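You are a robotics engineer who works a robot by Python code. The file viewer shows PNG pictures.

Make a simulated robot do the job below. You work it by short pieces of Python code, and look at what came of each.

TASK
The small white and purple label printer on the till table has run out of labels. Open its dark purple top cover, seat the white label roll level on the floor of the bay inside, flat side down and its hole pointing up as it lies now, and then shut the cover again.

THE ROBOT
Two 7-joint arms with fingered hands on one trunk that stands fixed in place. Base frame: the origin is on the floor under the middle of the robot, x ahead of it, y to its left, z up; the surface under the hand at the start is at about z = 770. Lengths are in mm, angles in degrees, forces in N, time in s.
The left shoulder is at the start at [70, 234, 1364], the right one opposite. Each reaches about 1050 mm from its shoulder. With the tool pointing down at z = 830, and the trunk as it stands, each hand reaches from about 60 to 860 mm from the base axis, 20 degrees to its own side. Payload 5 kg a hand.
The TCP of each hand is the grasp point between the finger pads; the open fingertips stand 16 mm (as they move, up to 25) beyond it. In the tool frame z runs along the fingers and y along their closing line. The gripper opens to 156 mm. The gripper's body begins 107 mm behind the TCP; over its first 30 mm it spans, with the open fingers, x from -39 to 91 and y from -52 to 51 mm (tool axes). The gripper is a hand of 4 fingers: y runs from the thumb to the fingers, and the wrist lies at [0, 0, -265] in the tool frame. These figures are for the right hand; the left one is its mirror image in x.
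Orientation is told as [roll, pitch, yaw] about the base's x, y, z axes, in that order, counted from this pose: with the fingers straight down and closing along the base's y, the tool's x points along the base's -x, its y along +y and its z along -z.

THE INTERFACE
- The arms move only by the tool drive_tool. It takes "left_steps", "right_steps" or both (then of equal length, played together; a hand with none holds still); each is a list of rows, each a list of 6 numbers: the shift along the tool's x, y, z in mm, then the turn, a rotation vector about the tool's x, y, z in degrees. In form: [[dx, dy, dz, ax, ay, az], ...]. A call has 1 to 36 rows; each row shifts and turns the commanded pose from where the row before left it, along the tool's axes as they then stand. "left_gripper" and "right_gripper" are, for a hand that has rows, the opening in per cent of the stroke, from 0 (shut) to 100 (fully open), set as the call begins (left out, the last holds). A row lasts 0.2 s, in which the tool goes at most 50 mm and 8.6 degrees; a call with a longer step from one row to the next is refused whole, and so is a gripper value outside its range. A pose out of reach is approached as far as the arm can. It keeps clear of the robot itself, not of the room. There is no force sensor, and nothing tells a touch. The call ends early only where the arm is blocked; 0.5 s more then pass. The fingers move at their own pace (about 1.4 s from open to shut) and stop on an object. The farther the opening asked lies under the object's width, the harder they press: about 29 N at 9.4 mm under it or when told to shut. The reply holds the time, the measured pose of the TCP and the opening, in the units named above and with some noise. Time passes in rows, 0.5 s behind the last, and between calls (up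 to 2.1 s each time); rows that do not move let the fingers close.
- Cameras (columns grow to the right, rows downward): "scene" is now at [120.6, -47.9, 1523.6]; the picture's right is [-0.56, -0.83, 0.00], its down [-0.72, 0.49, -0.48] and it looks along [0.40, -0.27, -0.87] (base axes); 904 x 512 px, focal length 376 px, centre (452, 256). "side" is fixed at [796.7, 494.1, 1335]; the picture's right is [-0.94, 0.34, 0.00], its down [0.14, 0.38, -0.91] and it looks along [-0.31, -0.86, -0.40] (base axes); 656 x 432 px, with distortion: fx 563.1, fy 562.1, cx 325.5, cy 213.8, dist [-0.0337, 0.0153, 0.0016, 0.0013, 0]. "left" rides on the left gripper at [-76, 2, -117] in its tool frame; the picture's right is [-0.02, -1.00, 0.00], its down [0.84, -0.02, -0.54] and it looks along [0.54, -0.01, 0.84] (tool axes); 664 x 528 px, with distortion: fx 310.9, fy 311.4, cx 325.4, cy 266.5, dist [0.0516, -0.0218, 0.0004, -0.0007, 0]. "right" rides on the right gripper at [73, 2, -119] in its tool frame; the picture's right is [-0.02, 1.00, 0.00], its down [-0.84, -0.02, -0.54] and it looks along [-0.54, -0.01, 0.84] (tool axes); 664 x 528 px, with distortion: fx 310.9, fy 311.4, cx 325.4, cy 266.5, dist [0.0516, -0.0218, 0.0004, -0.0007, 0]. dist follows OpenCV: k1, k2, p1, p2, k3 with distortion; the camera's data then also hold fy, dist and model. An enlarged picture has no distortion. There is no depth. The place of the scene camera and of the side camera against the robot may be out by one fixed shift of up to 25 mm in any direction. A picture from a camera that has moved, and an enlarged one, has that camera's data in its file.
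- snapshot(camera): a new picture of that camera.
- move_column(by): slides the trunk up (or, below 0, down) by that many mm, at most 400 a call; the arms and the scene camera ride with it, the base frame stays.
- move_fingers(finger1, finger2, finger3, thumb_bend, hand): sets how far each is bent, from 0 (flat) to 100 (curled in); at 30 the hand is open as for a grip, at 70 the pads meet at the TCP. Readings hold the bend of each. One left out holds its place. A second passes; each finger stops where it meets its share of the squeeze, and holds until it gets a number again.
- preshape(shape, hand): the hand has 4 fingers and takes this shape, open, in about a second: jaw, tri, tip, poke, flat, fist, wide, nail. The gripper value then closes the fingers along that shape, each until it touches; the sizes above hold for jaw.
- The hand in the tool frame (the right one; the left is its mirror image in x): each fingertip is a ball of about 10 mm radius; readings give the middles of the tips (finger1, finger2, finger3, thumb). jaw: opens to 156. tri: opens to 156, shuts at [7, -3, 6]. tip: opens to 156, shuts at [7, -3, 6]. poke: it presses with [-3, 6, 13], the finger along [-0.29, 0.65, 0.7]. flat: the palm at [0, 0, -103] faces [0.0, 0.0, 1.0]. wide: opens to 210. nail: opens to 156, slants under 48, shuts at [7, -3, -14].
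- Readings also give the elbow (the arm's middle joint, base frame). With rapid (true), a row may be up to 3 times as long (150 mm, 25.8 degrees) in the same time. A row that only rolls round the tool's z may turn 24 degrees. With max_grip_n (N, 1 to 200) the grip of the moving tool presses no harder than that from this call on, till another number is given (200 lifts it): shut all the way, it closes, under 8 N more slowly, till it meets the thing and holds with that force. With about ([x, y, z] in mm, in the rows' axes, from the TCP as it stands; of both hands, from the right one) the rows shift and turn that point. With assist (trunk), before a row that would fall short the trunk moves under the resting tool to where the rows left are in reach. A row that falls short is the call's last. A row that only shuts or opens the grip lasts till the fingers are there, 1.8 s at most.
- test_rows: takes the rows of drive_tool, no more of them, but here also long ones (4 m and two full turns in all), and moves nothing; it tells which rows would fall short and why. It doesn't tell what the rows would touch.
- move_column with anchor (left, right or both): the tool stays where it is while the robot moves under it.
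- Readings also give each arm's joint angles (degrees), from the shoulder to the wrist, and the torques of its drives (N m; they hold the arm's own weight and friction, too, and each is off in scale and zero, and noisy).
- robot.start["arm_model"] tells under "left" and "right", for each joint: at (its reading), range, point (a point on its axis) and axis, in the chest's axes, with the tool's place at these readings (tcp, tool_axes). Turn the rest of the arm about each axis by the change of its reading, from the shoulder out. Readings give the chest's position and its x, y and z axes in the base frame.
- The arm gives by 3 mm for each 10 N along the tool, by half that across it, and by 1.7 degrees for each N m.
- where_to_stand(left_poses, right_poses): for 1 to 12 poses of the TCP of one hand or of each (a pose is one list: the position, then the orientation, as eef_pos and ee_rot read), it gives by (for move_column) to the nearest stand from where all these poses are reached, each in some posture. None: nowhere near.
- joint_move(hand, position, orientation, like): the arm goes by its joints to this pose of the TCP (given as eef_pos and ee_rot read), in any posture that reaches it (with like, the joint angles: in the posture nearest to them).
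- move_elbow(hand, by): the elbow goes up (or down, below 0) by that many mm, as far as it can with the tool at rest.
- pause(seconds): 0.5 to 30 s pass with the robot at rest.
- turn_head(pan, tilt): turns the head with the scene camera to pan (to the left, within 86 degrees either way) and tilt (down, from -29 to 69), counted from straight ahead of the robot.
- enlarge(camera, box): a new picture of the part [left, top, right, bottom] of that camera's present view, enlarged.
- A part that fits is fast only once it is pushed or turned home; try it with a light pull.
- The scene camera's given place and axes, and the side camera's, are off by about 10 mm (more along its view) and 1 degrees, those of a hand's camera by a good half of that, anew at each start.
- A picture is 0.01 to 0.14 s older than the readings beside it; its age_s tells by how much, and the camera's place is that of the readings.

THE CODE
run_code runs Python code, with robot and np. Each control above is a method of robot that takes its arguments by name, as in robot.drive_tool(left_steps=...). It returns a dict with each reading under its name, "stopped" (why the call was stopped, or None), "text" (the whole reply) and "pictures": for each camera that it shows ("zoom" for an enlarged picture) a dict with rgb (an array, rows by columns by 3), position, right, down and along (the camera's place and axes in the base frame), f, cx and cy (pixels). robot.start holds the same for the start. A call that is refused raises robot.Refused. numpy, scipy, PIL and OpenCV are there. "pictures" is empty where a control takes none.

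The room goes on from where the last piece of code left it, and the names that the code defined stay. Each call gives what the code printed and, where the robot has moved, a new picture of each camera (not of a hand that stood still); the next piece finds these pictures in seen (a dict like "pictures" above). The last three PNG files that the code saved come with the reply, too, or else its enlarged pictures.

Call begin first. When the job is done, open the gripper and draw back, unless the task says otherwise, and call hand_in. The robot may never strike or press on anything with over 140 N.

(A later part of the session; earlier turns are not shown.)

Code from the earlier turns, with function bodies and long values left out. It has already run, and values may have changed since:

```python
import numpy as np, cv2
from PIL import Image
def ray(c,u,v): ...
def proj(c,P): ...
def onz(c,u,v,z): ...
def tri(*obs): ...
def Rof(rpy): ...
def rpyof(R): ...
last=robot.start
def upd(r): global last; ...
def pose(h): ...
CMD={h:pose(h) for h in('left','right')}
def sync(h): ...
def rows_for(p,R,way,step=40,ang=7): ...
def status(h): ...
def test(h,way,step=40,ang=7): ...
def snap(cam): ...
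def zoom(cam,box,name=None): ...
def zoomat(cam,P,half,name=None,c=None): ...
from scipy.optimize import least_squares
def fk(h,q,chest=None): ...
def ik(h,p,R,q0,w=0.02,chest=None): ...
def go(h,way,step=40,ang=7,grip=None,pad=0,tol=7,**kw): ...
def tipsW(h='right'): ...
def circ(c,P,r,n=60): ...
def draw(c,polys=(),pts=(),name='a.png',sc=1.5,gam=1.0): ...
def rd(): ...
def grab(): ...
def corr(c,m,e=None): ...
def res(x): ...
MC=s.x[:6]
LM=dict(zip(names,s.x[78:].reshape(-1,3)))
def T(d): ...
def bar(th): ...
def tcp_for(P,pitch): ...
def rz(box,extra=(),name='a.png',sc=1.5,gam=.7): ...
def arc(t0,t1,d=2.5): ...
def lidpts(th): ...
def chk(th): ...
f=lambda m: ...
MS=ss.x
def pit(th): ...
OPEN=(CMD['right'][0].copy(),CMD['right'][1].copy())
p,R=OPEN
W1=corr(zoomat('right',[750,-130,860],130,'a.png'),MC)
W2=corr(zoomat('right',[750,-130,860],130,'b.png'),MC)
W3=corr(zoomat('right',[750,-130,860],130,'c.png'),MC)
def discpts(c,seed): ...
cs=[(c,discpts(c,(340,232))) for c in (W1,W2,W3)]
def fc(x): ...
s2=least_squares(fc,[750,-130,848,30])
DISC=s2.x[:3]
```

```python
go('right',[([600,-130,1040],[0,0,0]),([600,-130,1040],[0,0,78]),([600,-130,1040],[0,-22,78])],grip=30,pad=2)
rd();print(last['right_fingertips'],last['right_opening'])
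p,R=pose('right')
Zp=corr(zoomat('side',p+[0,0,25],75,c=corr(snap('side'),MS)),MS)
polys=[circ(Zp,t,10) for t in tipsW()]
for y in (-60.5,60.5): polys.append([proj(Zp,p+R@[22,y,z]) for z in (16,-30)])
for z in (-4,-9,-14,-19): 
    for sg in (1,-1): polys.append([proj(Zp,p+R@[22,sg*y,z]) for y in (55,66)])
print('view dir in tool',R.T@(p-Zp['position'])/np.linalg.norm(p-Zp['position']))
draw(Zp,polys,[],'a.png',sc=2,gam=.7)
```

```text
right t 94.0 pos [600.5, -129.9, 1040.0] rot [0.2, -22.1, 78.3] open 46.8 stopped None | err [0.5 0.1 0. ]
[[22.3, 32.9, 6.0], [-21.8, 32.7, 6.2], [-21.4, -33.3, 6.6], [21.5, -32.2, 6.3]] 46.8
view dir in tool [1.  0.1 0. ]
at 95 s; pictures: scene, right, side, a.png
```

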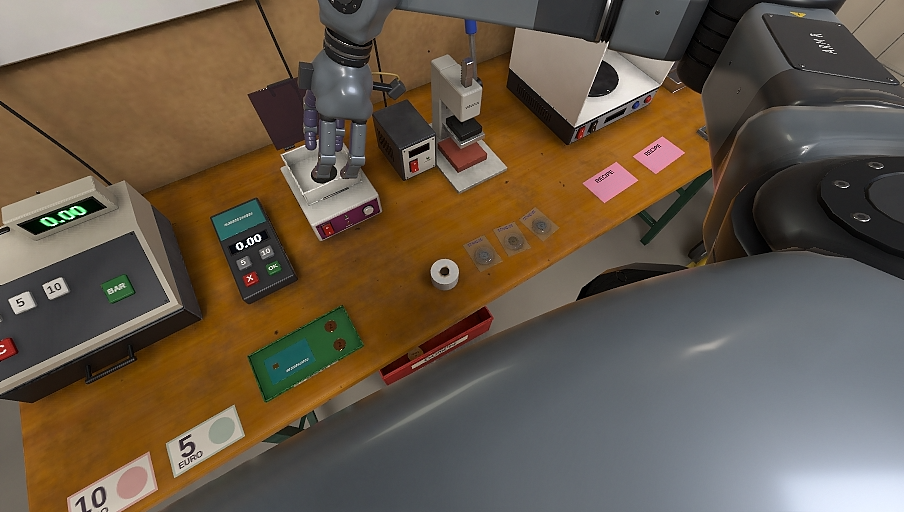

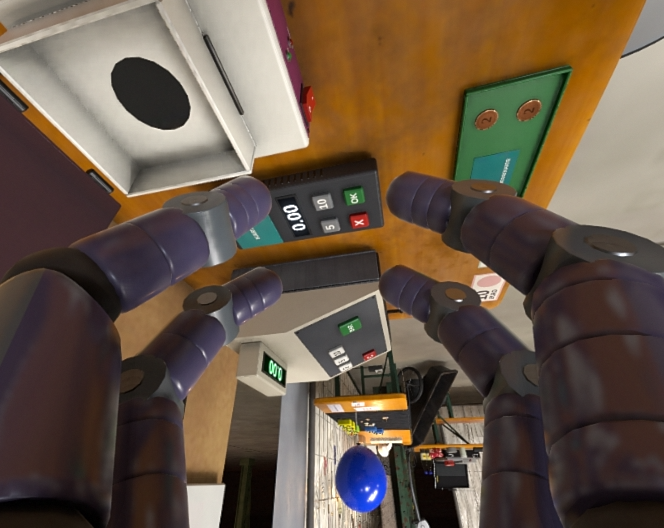

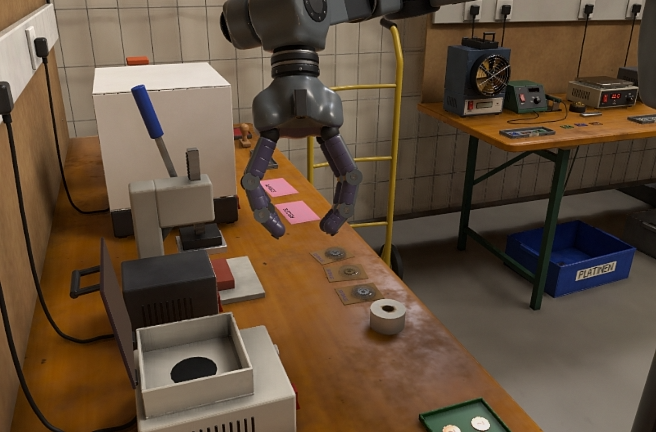

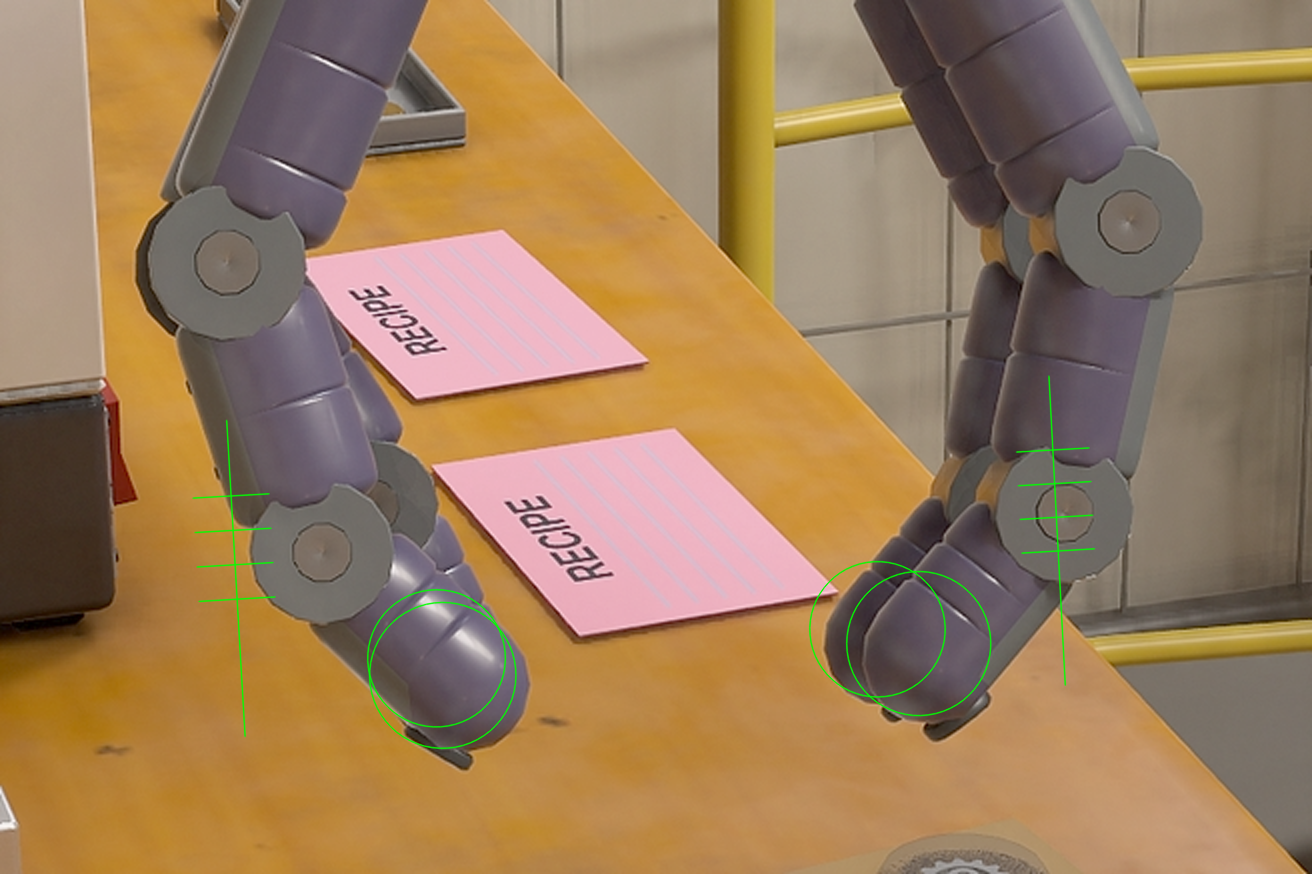

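```python
go('right',[([520,-200,1000],[0,0,40]),([412.3,-244.2,900],[0,0,0])],grip=50)
go('right',[([412.3,-244.2,850],[0,0,0])],step=20,pad=2);rd()
def ring(P,r,n=48): return [np.array(P)+r*np.array([np.cos(t),np.sin(t),0]) for t in np.linspace(0,2*np.pi,n)]
R1=corr(zoom('right',[215,70,445,255]),MC)
draw(R1,[[proj(R1,q) for q in ring(LM['roll'],30)]]+[circ(R1,t,10) for t in tipsW()],[LM['roll']],'a.png',sc=1.5)
Rs=corr(zoom('side',[340,270,440,350]),MS)
draw(Rs,[[proj(Rs,q) for q in ring(LM['roll'],30)],[proj(Rs,q) for q in ring(LM['roll']-[0,0,30],30)]],[LM['roll']],'b.png',sc=1.5)
```

```text
right t 97.6 pos [411.4, -244.3, 900.9] rot [0.0, 0.0, -0.1] open 77.2 stopped None | err [-0.9 -0.1  0.9]
right t 98.6 pos [411.5, -245.2, 850.9] rot [0.0, 0.2, 0.0] open 77.2 stopped None | err [-0.8 -1.   0.9]
at 99 s; pictures: scene, right, side, a.png, b.png
```

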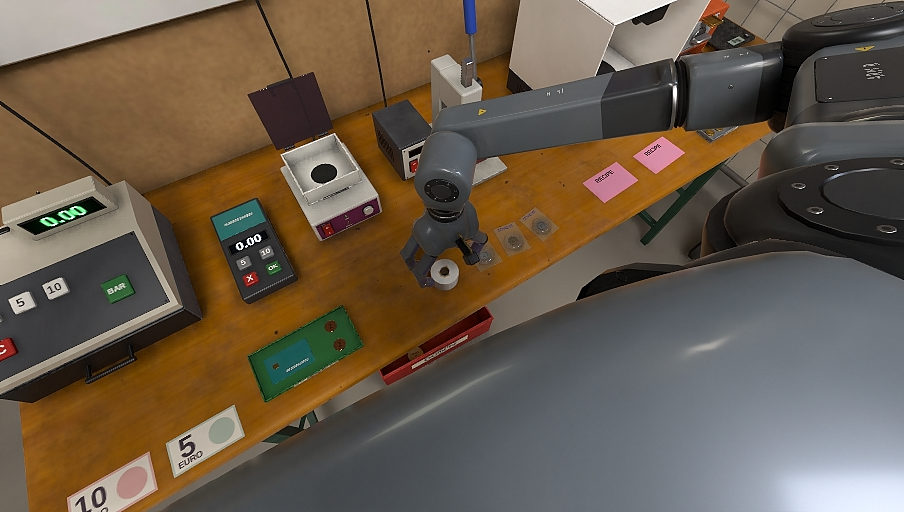

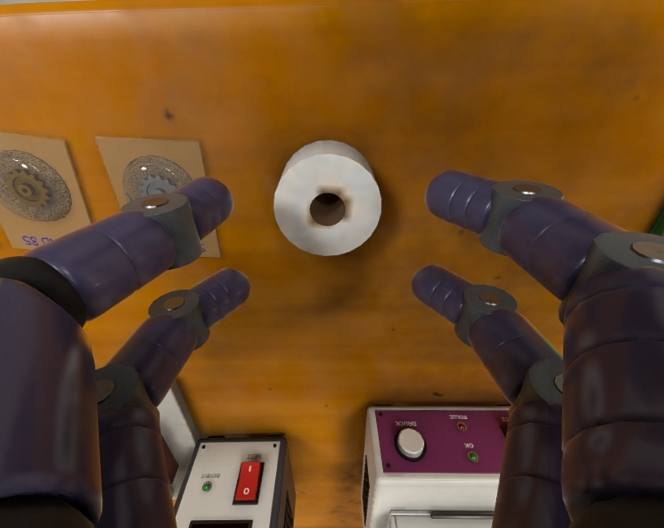

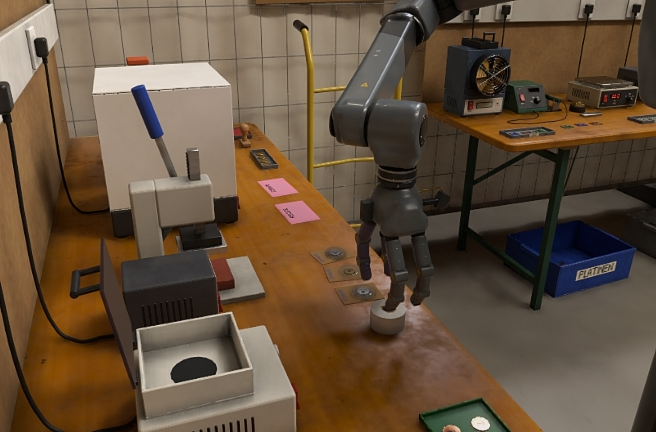

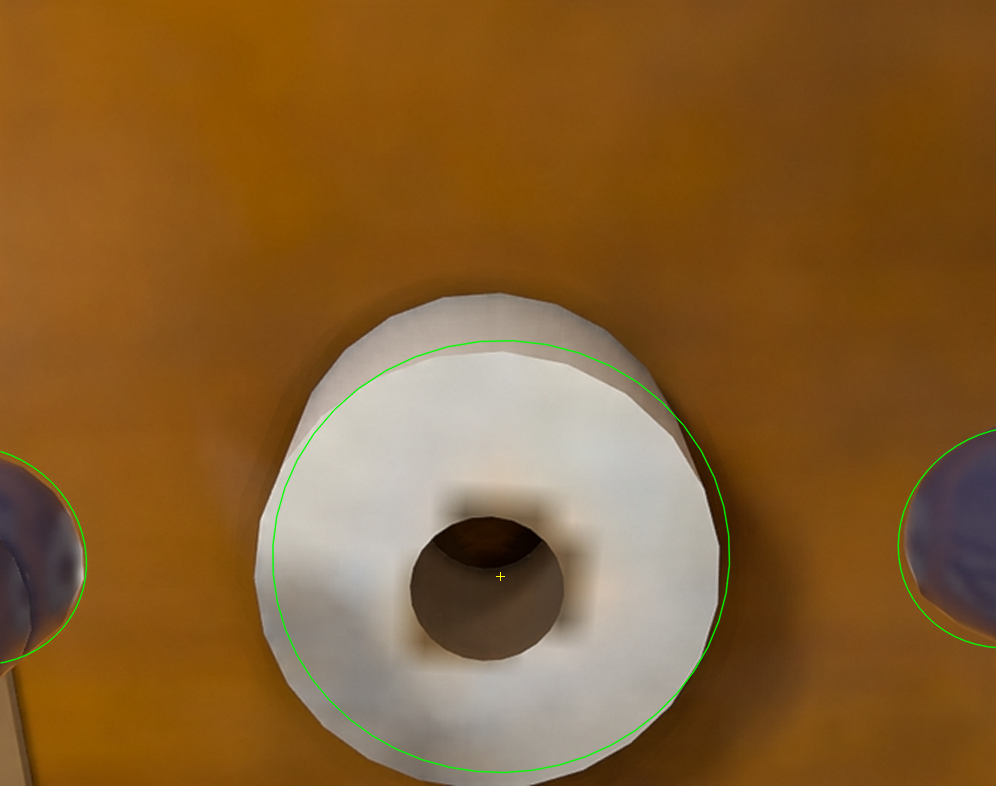

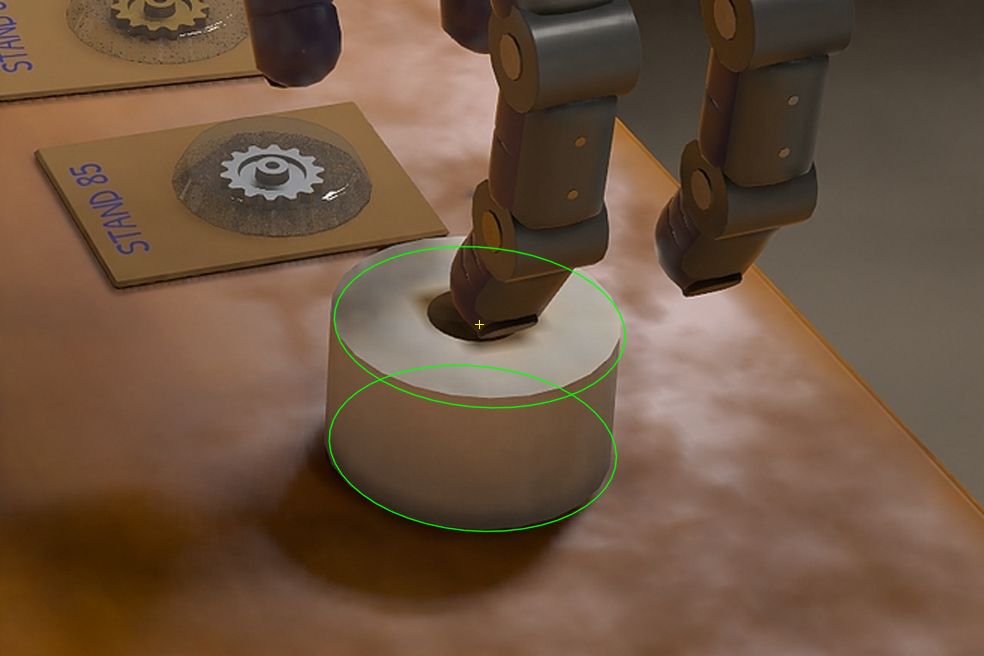

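```python
RC=np.array([412.6,-245.3,799.7])
go('right',[([412.8,-245.0,812],[0,0,0])],step=15)
go('right',[([412.8,-245.0,799],[0,0,0])],step=7,pad=2,grip=40);rd();status('right');print(tipsW())
R2=corr(zoom('right',[190,130,470,350]),MC)
draw(R2,[[proj(R2,q) for q in ring(RC,30)]]+[circ(R2,t,10) for t in tipsW()],[RC],'a.png',sc=1.5)
Rs=corr(zoom('side',[340,270,440,350]),MS)
draw(Rs,[[proj(Rs,q) for q in ring(RC,30)]]+[circ(Rs,t,10) for t in tipsW()],[RC],'b.png',sc=1.5,gam=.7)
```

```text
right t 100.2 pos [412.8, -246.1, 811.7] rot [0.0, 0.2, 0.1] open 77.2 stopped None | err [ 0.  -1.1 -0.3]
right t 101.4 pos [412.2, -247.2, 798.8] rot [0.0, 0.2, 0.0] open 60.9 stopped None | err [-0.6 -2.2 -0.2]
right t 101.9 pos [412.3, -247.2, 798.9] rot [0.0, 0.2, 0.0] open 61.5 stopped None | err [-0.5 -2.2 -0.1]
[array([ 390.7, -206.2,  792.3]), array([ 434.3, -207.2,  792.9]), array([ 435.2, -288.3,  793.2]), array([ 390.3, -289.1,  791.7])]
at 102 s; pictures: scene, right, side, a.png, b.png
```

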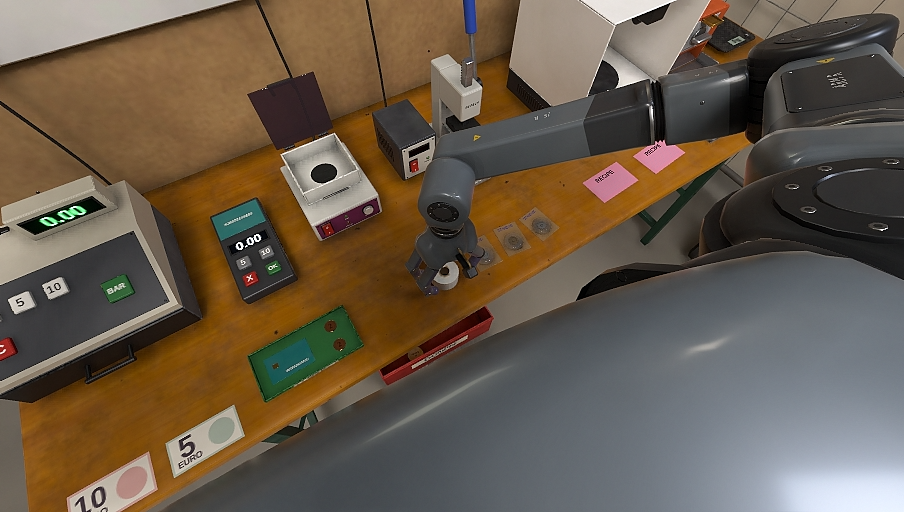

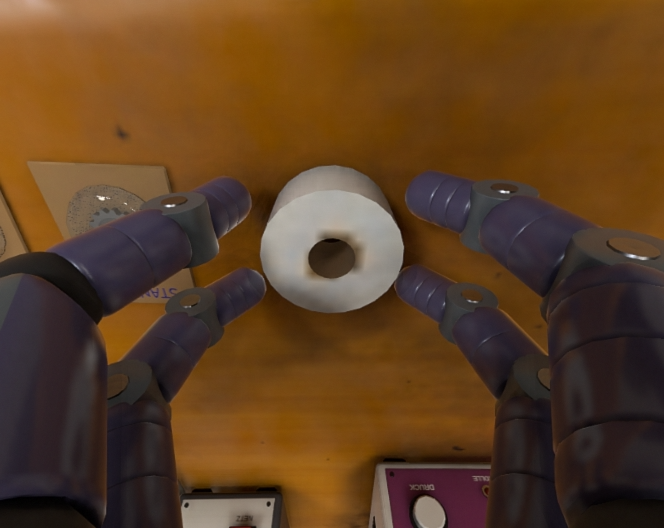

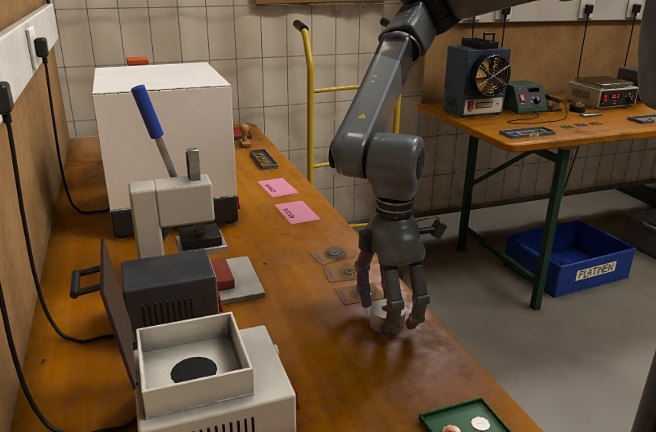

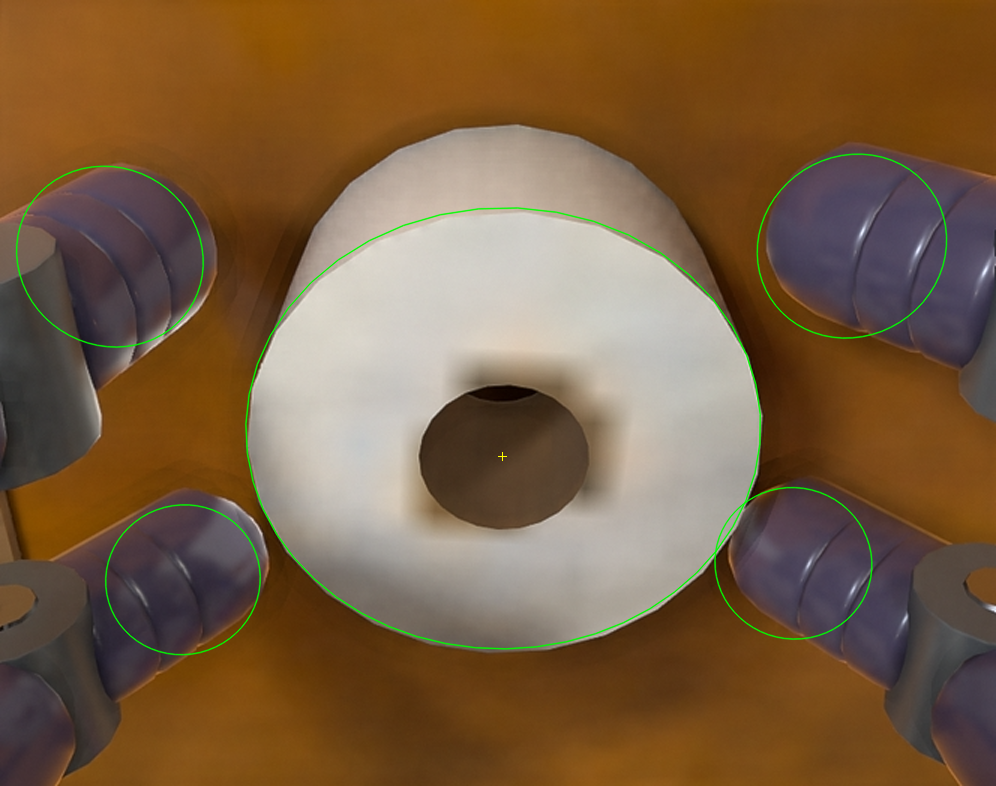

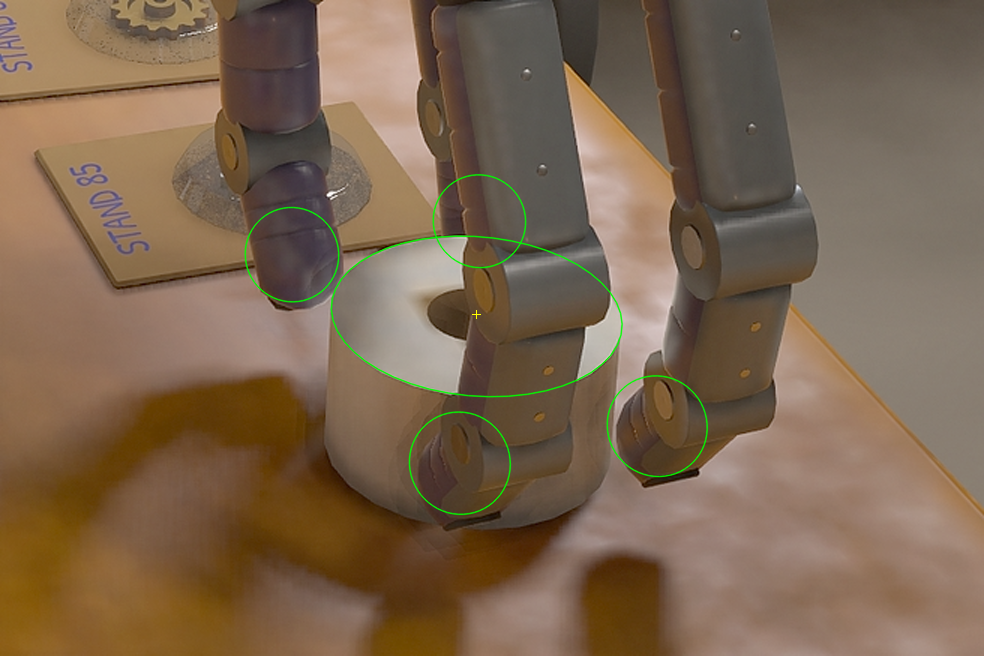

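```python
go('right',[([412.8,-243.8,799.7],[0,0,0])],pad=1)
go('right',[],grip=0,pad=8,max_grip_n=12);rd();status('right');print(last['right_bend'],last['right_fingertips'])
GZ=pose('right')[0].copy();GC=CMD['right'][0].copy()
R3=corr(zoom('right',[190,130,470,350]),MC)
go('right',[([412.8,-243.8,840],[0,0,0])],step=8,pad=2);rd();print(last['right_bend'],last['right_fingertips'])
R4=corr(zoom('right',[190,130,470,350]),MC)
Image.fromarray(np.hstack([R3['rgb'],R4['rgb']])).save('a.png')
zoom('side',[330,240,450,340],'b.png')
```

```text
right t 102.4 pos [413.5, -245.1, 799.8] rot [0.0, 0.2, 0.0] open 61.5 stopped None | err [ 0.7 -1.3  0.1]
right t 104.8 pos [413.5, -245.3, 800.3] rot [0.0, 0.2, 0.0] open 35.3 stopped None | err [ 0.7 -1.5  0.6]
right t 105.3 pos [413.5, -245.3, 800.3] rot [0.0, 0.2, 0.0] open 35.3 stopped None | err [ 0.7 -1.5  0.6]
[63.0, 59.0, 60.0, 62.0] [[22.1, 24.7, 4.3], [-21.8, 31.2, 5.8], [-21.3, -30.5, 6.1], [23.8, -23.8, 5.9]]
right t 107.4 pos [413.4, -243.8, 839.8] rot [0.0, 0.2, 0.1] open 35.8 stopped None | err [ 0.6  0.  -0.2]
[63.0, 59.0, 60.0, 62.0] [[21.5, 24.2, 5.3], [-22.5, 29.8, 6.1], [-21.5, -28.9, 7.1], [23.2, -22.9, 5.8]]
at 108 s; pictures: scene, right, side, a.png, b.png
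```

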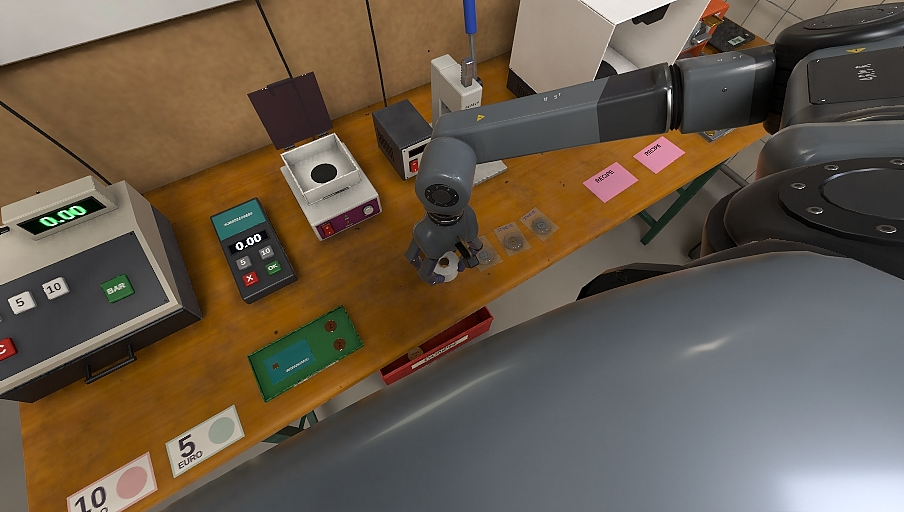

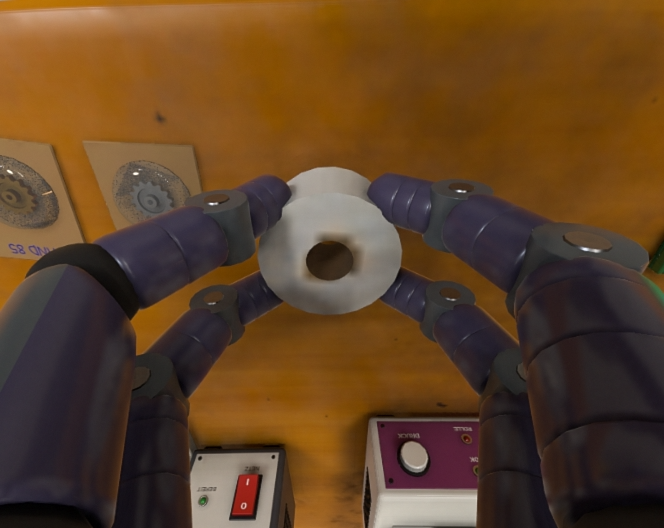

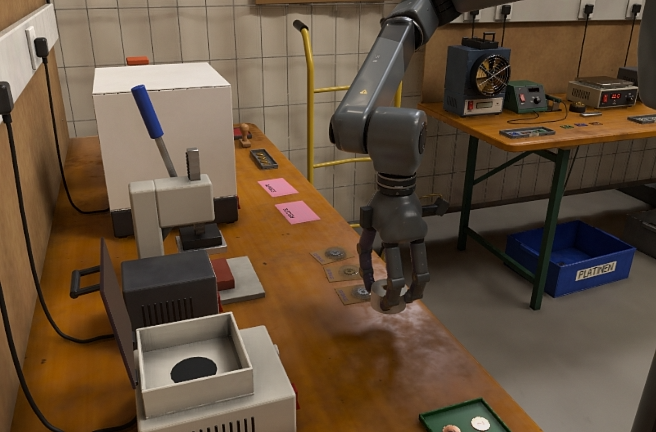

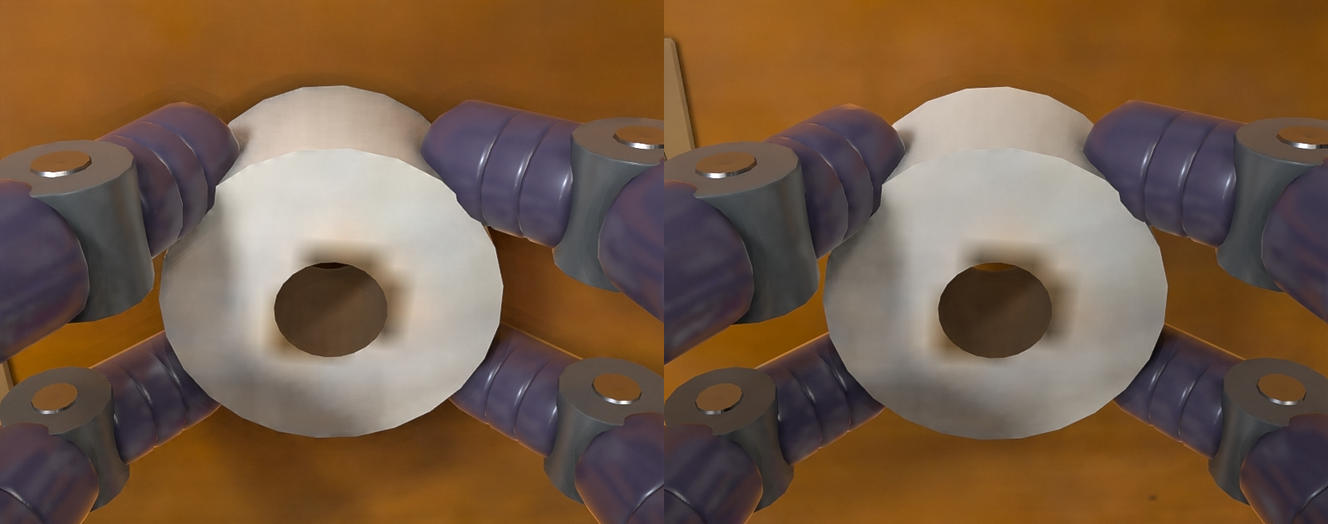

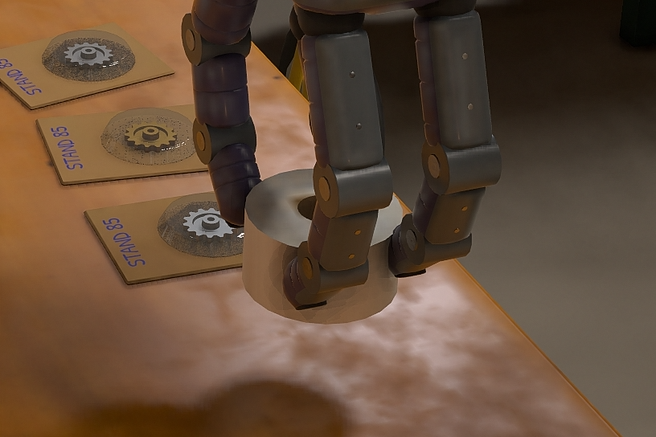

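```python
go('right',[([412.8,-243.8,960],[0,0,0]),([700,-130,960],[0,0,0])],step=25)
go('right',[([748.8,-130.1,950],[0,0,0]),([748.8,-130.1,925],[0,0,0])],step=12,pad=2);rd();status('right')
def baychk():
    c=corr(zoom('right',[150,60,510,346]),MC);p,R=pose('right')
    rim=[[688,-190.5,884.5],[688,-69.5,884.5],[810,-69.5,884.5],[810,-190.5,884.5],[688,-190.5,884.5]]
    draw(c,[[proj(c,q) for q in ring(DISC,29.5)],[proj(c,q) for q in rim],[proj(c,q) for q in ring(p+R@[-.5,0,0.3],30)]],[],'a.png',sc=1.5)
    zoom('side',[110,270,310,420],'b.png');zoom('scene',[270,115,400,235],'c.png');print(last['right_bend'],last['right_fingertips'],last['right_joint torques']);return c
K=baychk()
```

```text
right t 112.0 pos [700.4, -128.7, 960.3] rot [0.0, 0.4, 0.3] open 35.7 stopped None | err [0.4 1.3 0.3]
right t 114.5 pos [748.9, -130.0, 924.0] rot [0.0, 0.2, 0.1] open 35.8 stopped None | err [ 0.1  0.1 -1. ]
right t 115.0 pos [748.9, -130.0, 924.1] rot [0.0, 0.2, 0.1] open 36.0 stopped None | err [ 0.1  0.1 -0.9]
[63.0, 60.0, 60.0, 62.0] [[21.5, 24.2, 5.3], [-22.5, 29.8, 6.1], [-22.1, -30.6, 5.7], [22.1, -23.9, 6.1]] [40.88, 0.68, 11.96, 1.37, 0.9, 0.15, -0.24]
at 115 s; pictures: scene, right, side, a.png, b.png, c.png
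```

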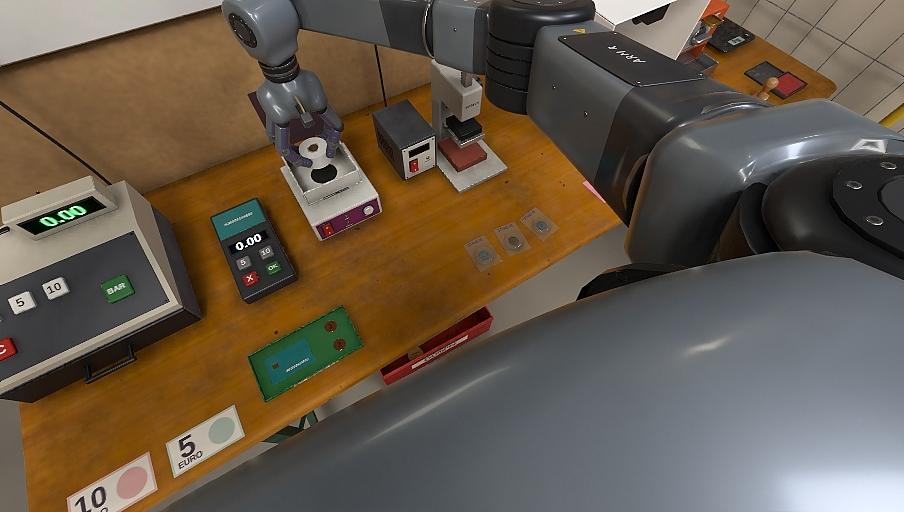

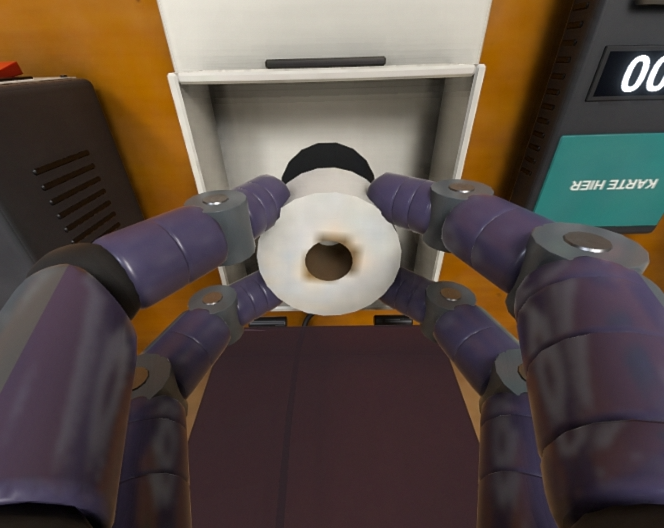

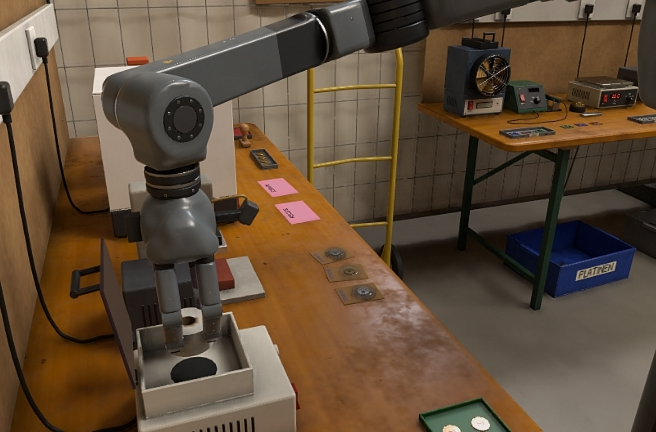

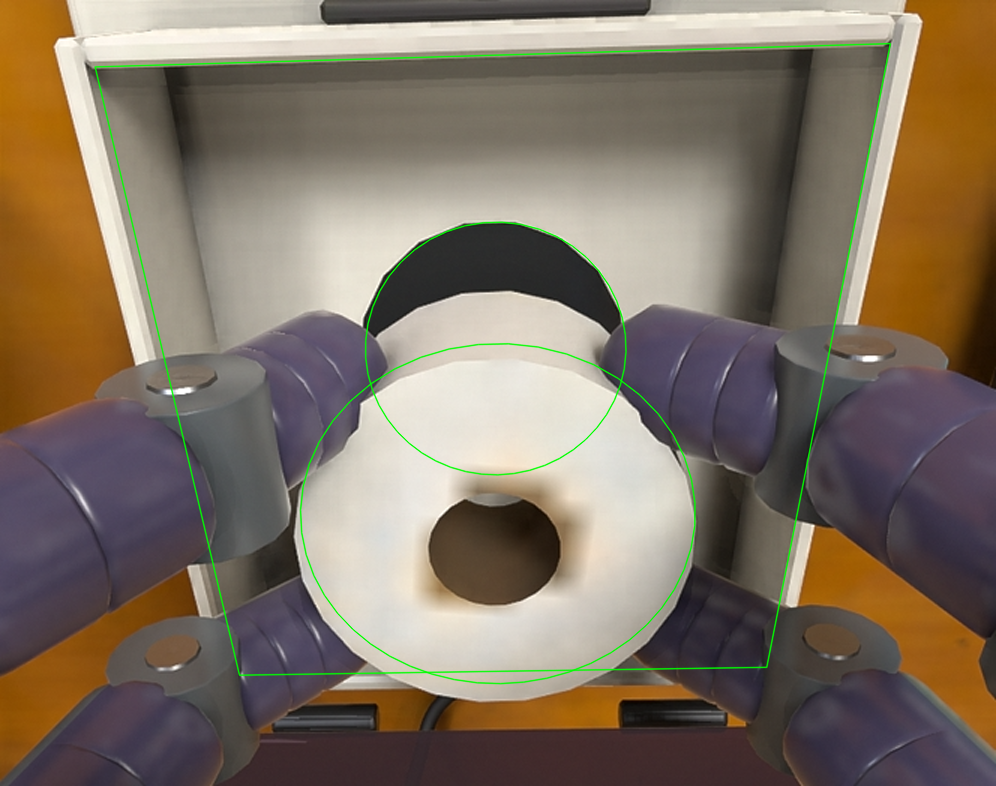

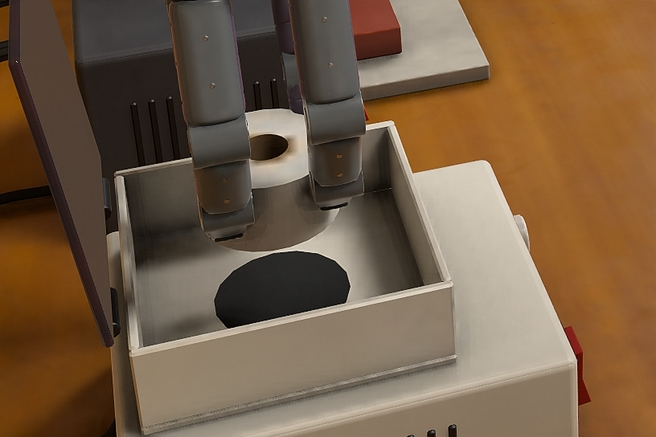

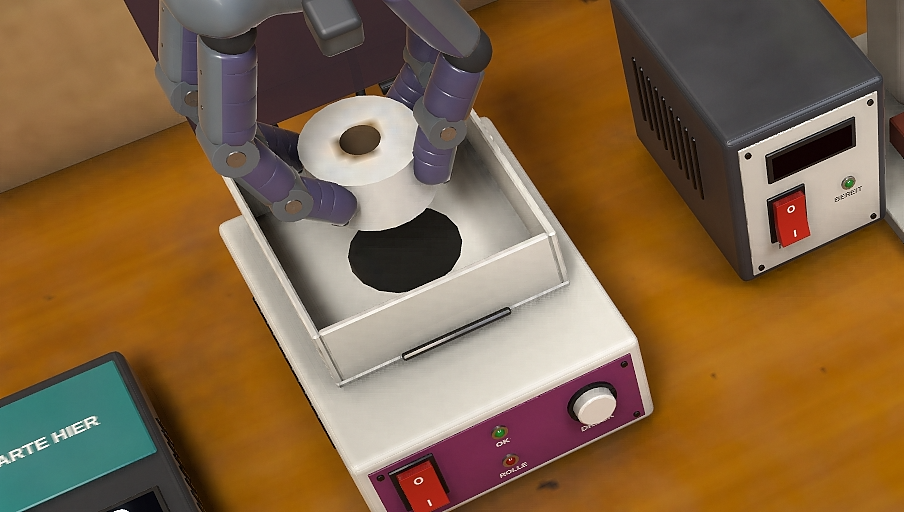

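```python
go('right',[([746.3,-130.1,915],[0,0,0]),([746.3,-130.1,885],[0,0,0])],step=6,pad=2);rd();status('right')
K1=baychk()
```

```text
right t 117.3 pos [746.8, -128.9, 883.5] rot [0.0, 0.2, 0.2] open 35.5 stopped None | err [ 0.5  1.2 -1.5]
right t 117.8 pos [746.8, -128.8, 883.6] rot [0.0, 0.2, 0.2] open 36.1 stopped None | err [ 0.5  1.3 -1.4]
[63.0, 60.0, 60.0, 62.0] [[21.9, 24.1, 4.8], [-22.5, 29.8, 6.1], [-22.3, -29.6, 4.4], [22.1, -23.9, 6.1]] [40.7, 0.73, 11.61, 1.5, 0.88, 0.21, -0.23]
at 118 s; pictures: scene, right, side, a.png, b.png, c.png
```

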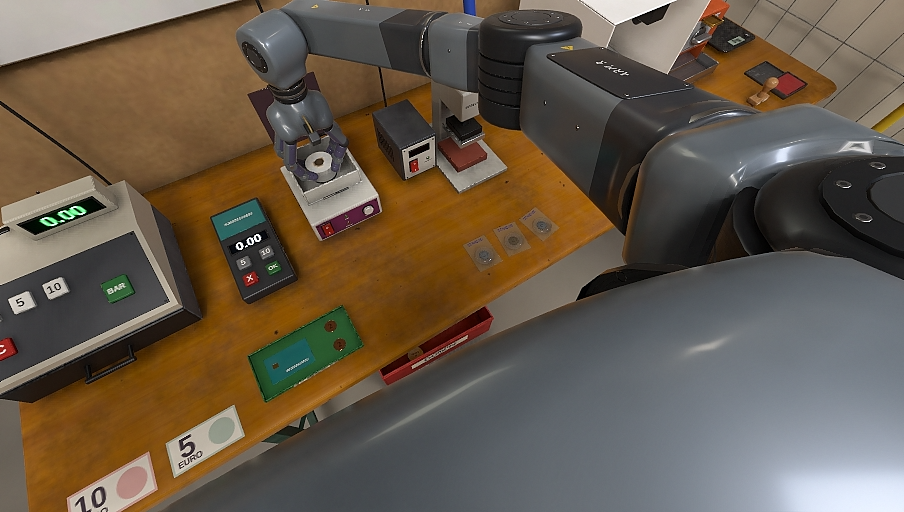

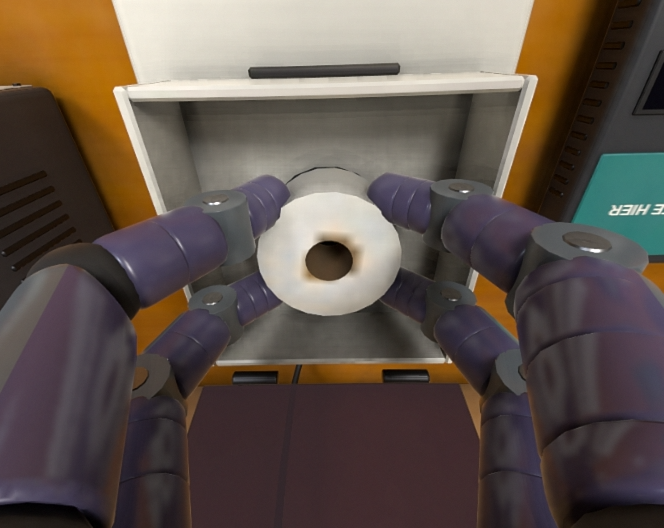

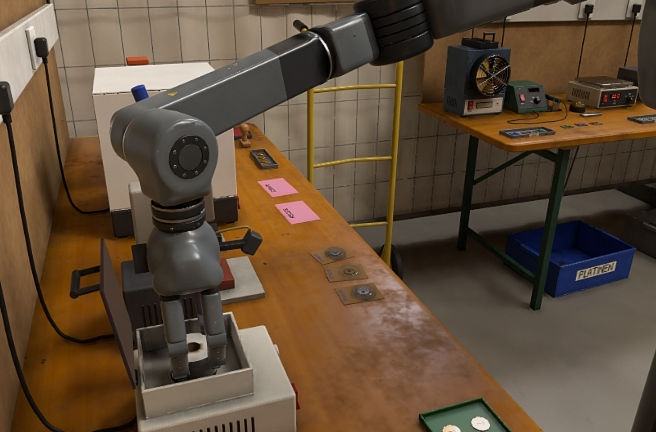

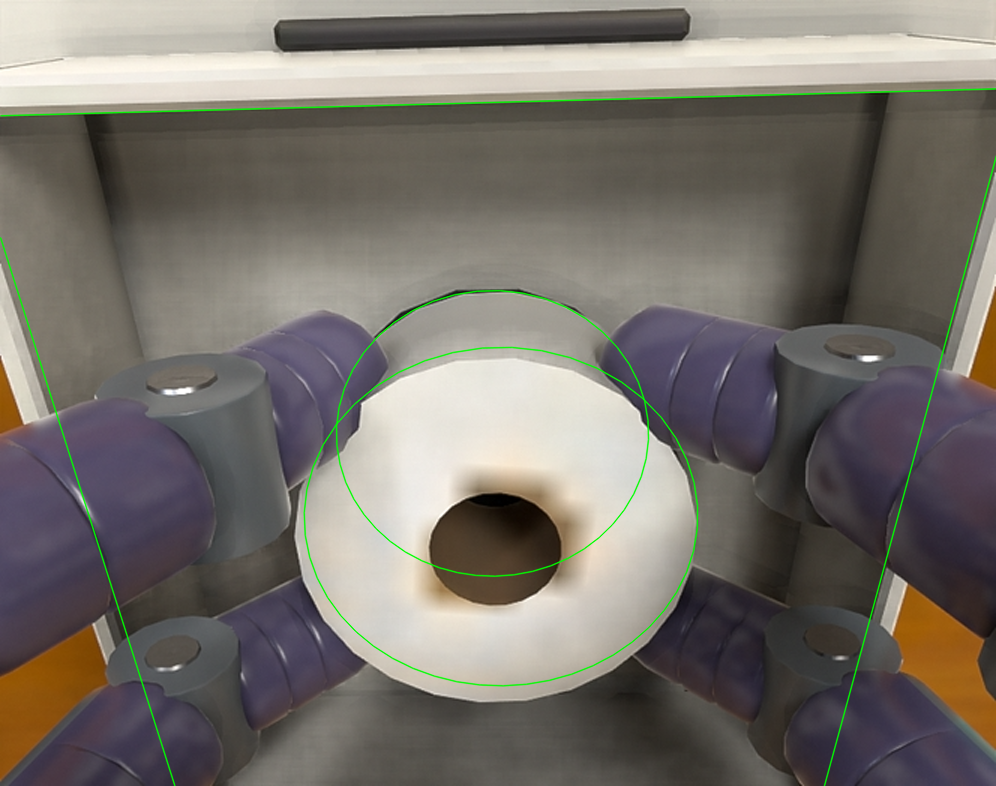

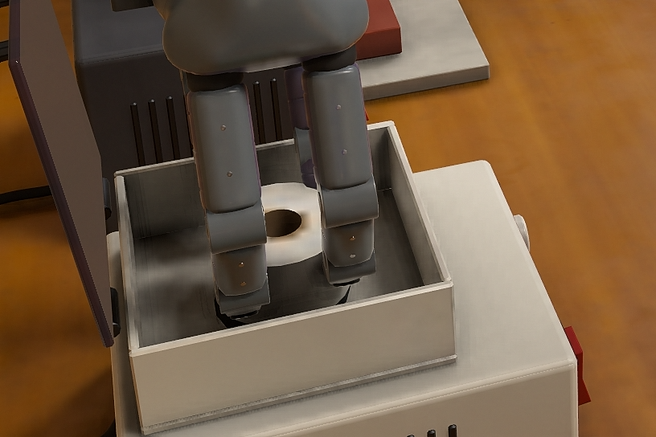

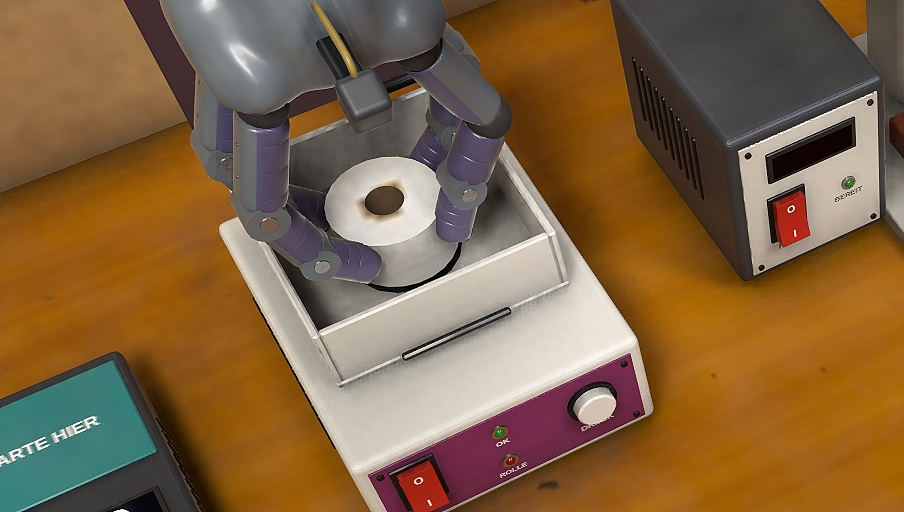

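```python
ims=[]
for z in (881.5,879.5,878):
    go('right',[([746.3,-130.9,z],[0,0,0])],pad=2);print(last['right_joint torques'],last['right_fingertips'])
    ims.append(zoom('scene',[300,150,345,190])['rgb'][:,200:700])
Image.fromarray(np.hstack(ims)).save('d.png')
K2=corr(zoom('right',[150,60,510,346]),MC)
Image.fromarray(np.hstack([K1['rgb'],K2['rgb']])).save('a.png')
```

```text
right t 118.9 pos [745.3, -130.6, 881.4] rot [0.0, 0.2, 0.2] open 36.5 stopped None | err [-1.   0.3 -0.1]
[41.04, 0.93, 11.5, 1.73, 0.93, 0.16, -0.22] [[21.9, 24.1, 4.8], [-22.5, 29.8, 6.1], [-22.3, -29.6, 4.4], [22.1, -23.9, 6.1]]
right t 120.0 pos [745.8, -129.6, 879.3] rot [0.0, 0.2, 0.2] open 36.5 stopped None | err [-0.5  1.3 -0.2]
[40.69, 0.97, 11.26, 1.42, 0.85, 0.15, -0.23] [[21.9, 24.1, 4.8], [-21.8, 30.8, 6.1], [-21.9, -29.1, 6.0], [22.4, -23.9, 5.6]]
right t 121.1 pos [747.1, -130.6, 879.3] rot [0.1, 0.2, 0.2] open 36.5 stopped None | err [0.8 0.3 1.3]
[40.47, 1.13, 10.93, 1.48, 0.87, 0.16, -0.23] [[21.9, 24.1, 4.8], [-21.8, 30.8, 6.1], [-21.9, -29.1, 6.0], [22.4, -23.9, 5.6]]
at 121 s; pictures: scene, right, side, d.png, a.png
```

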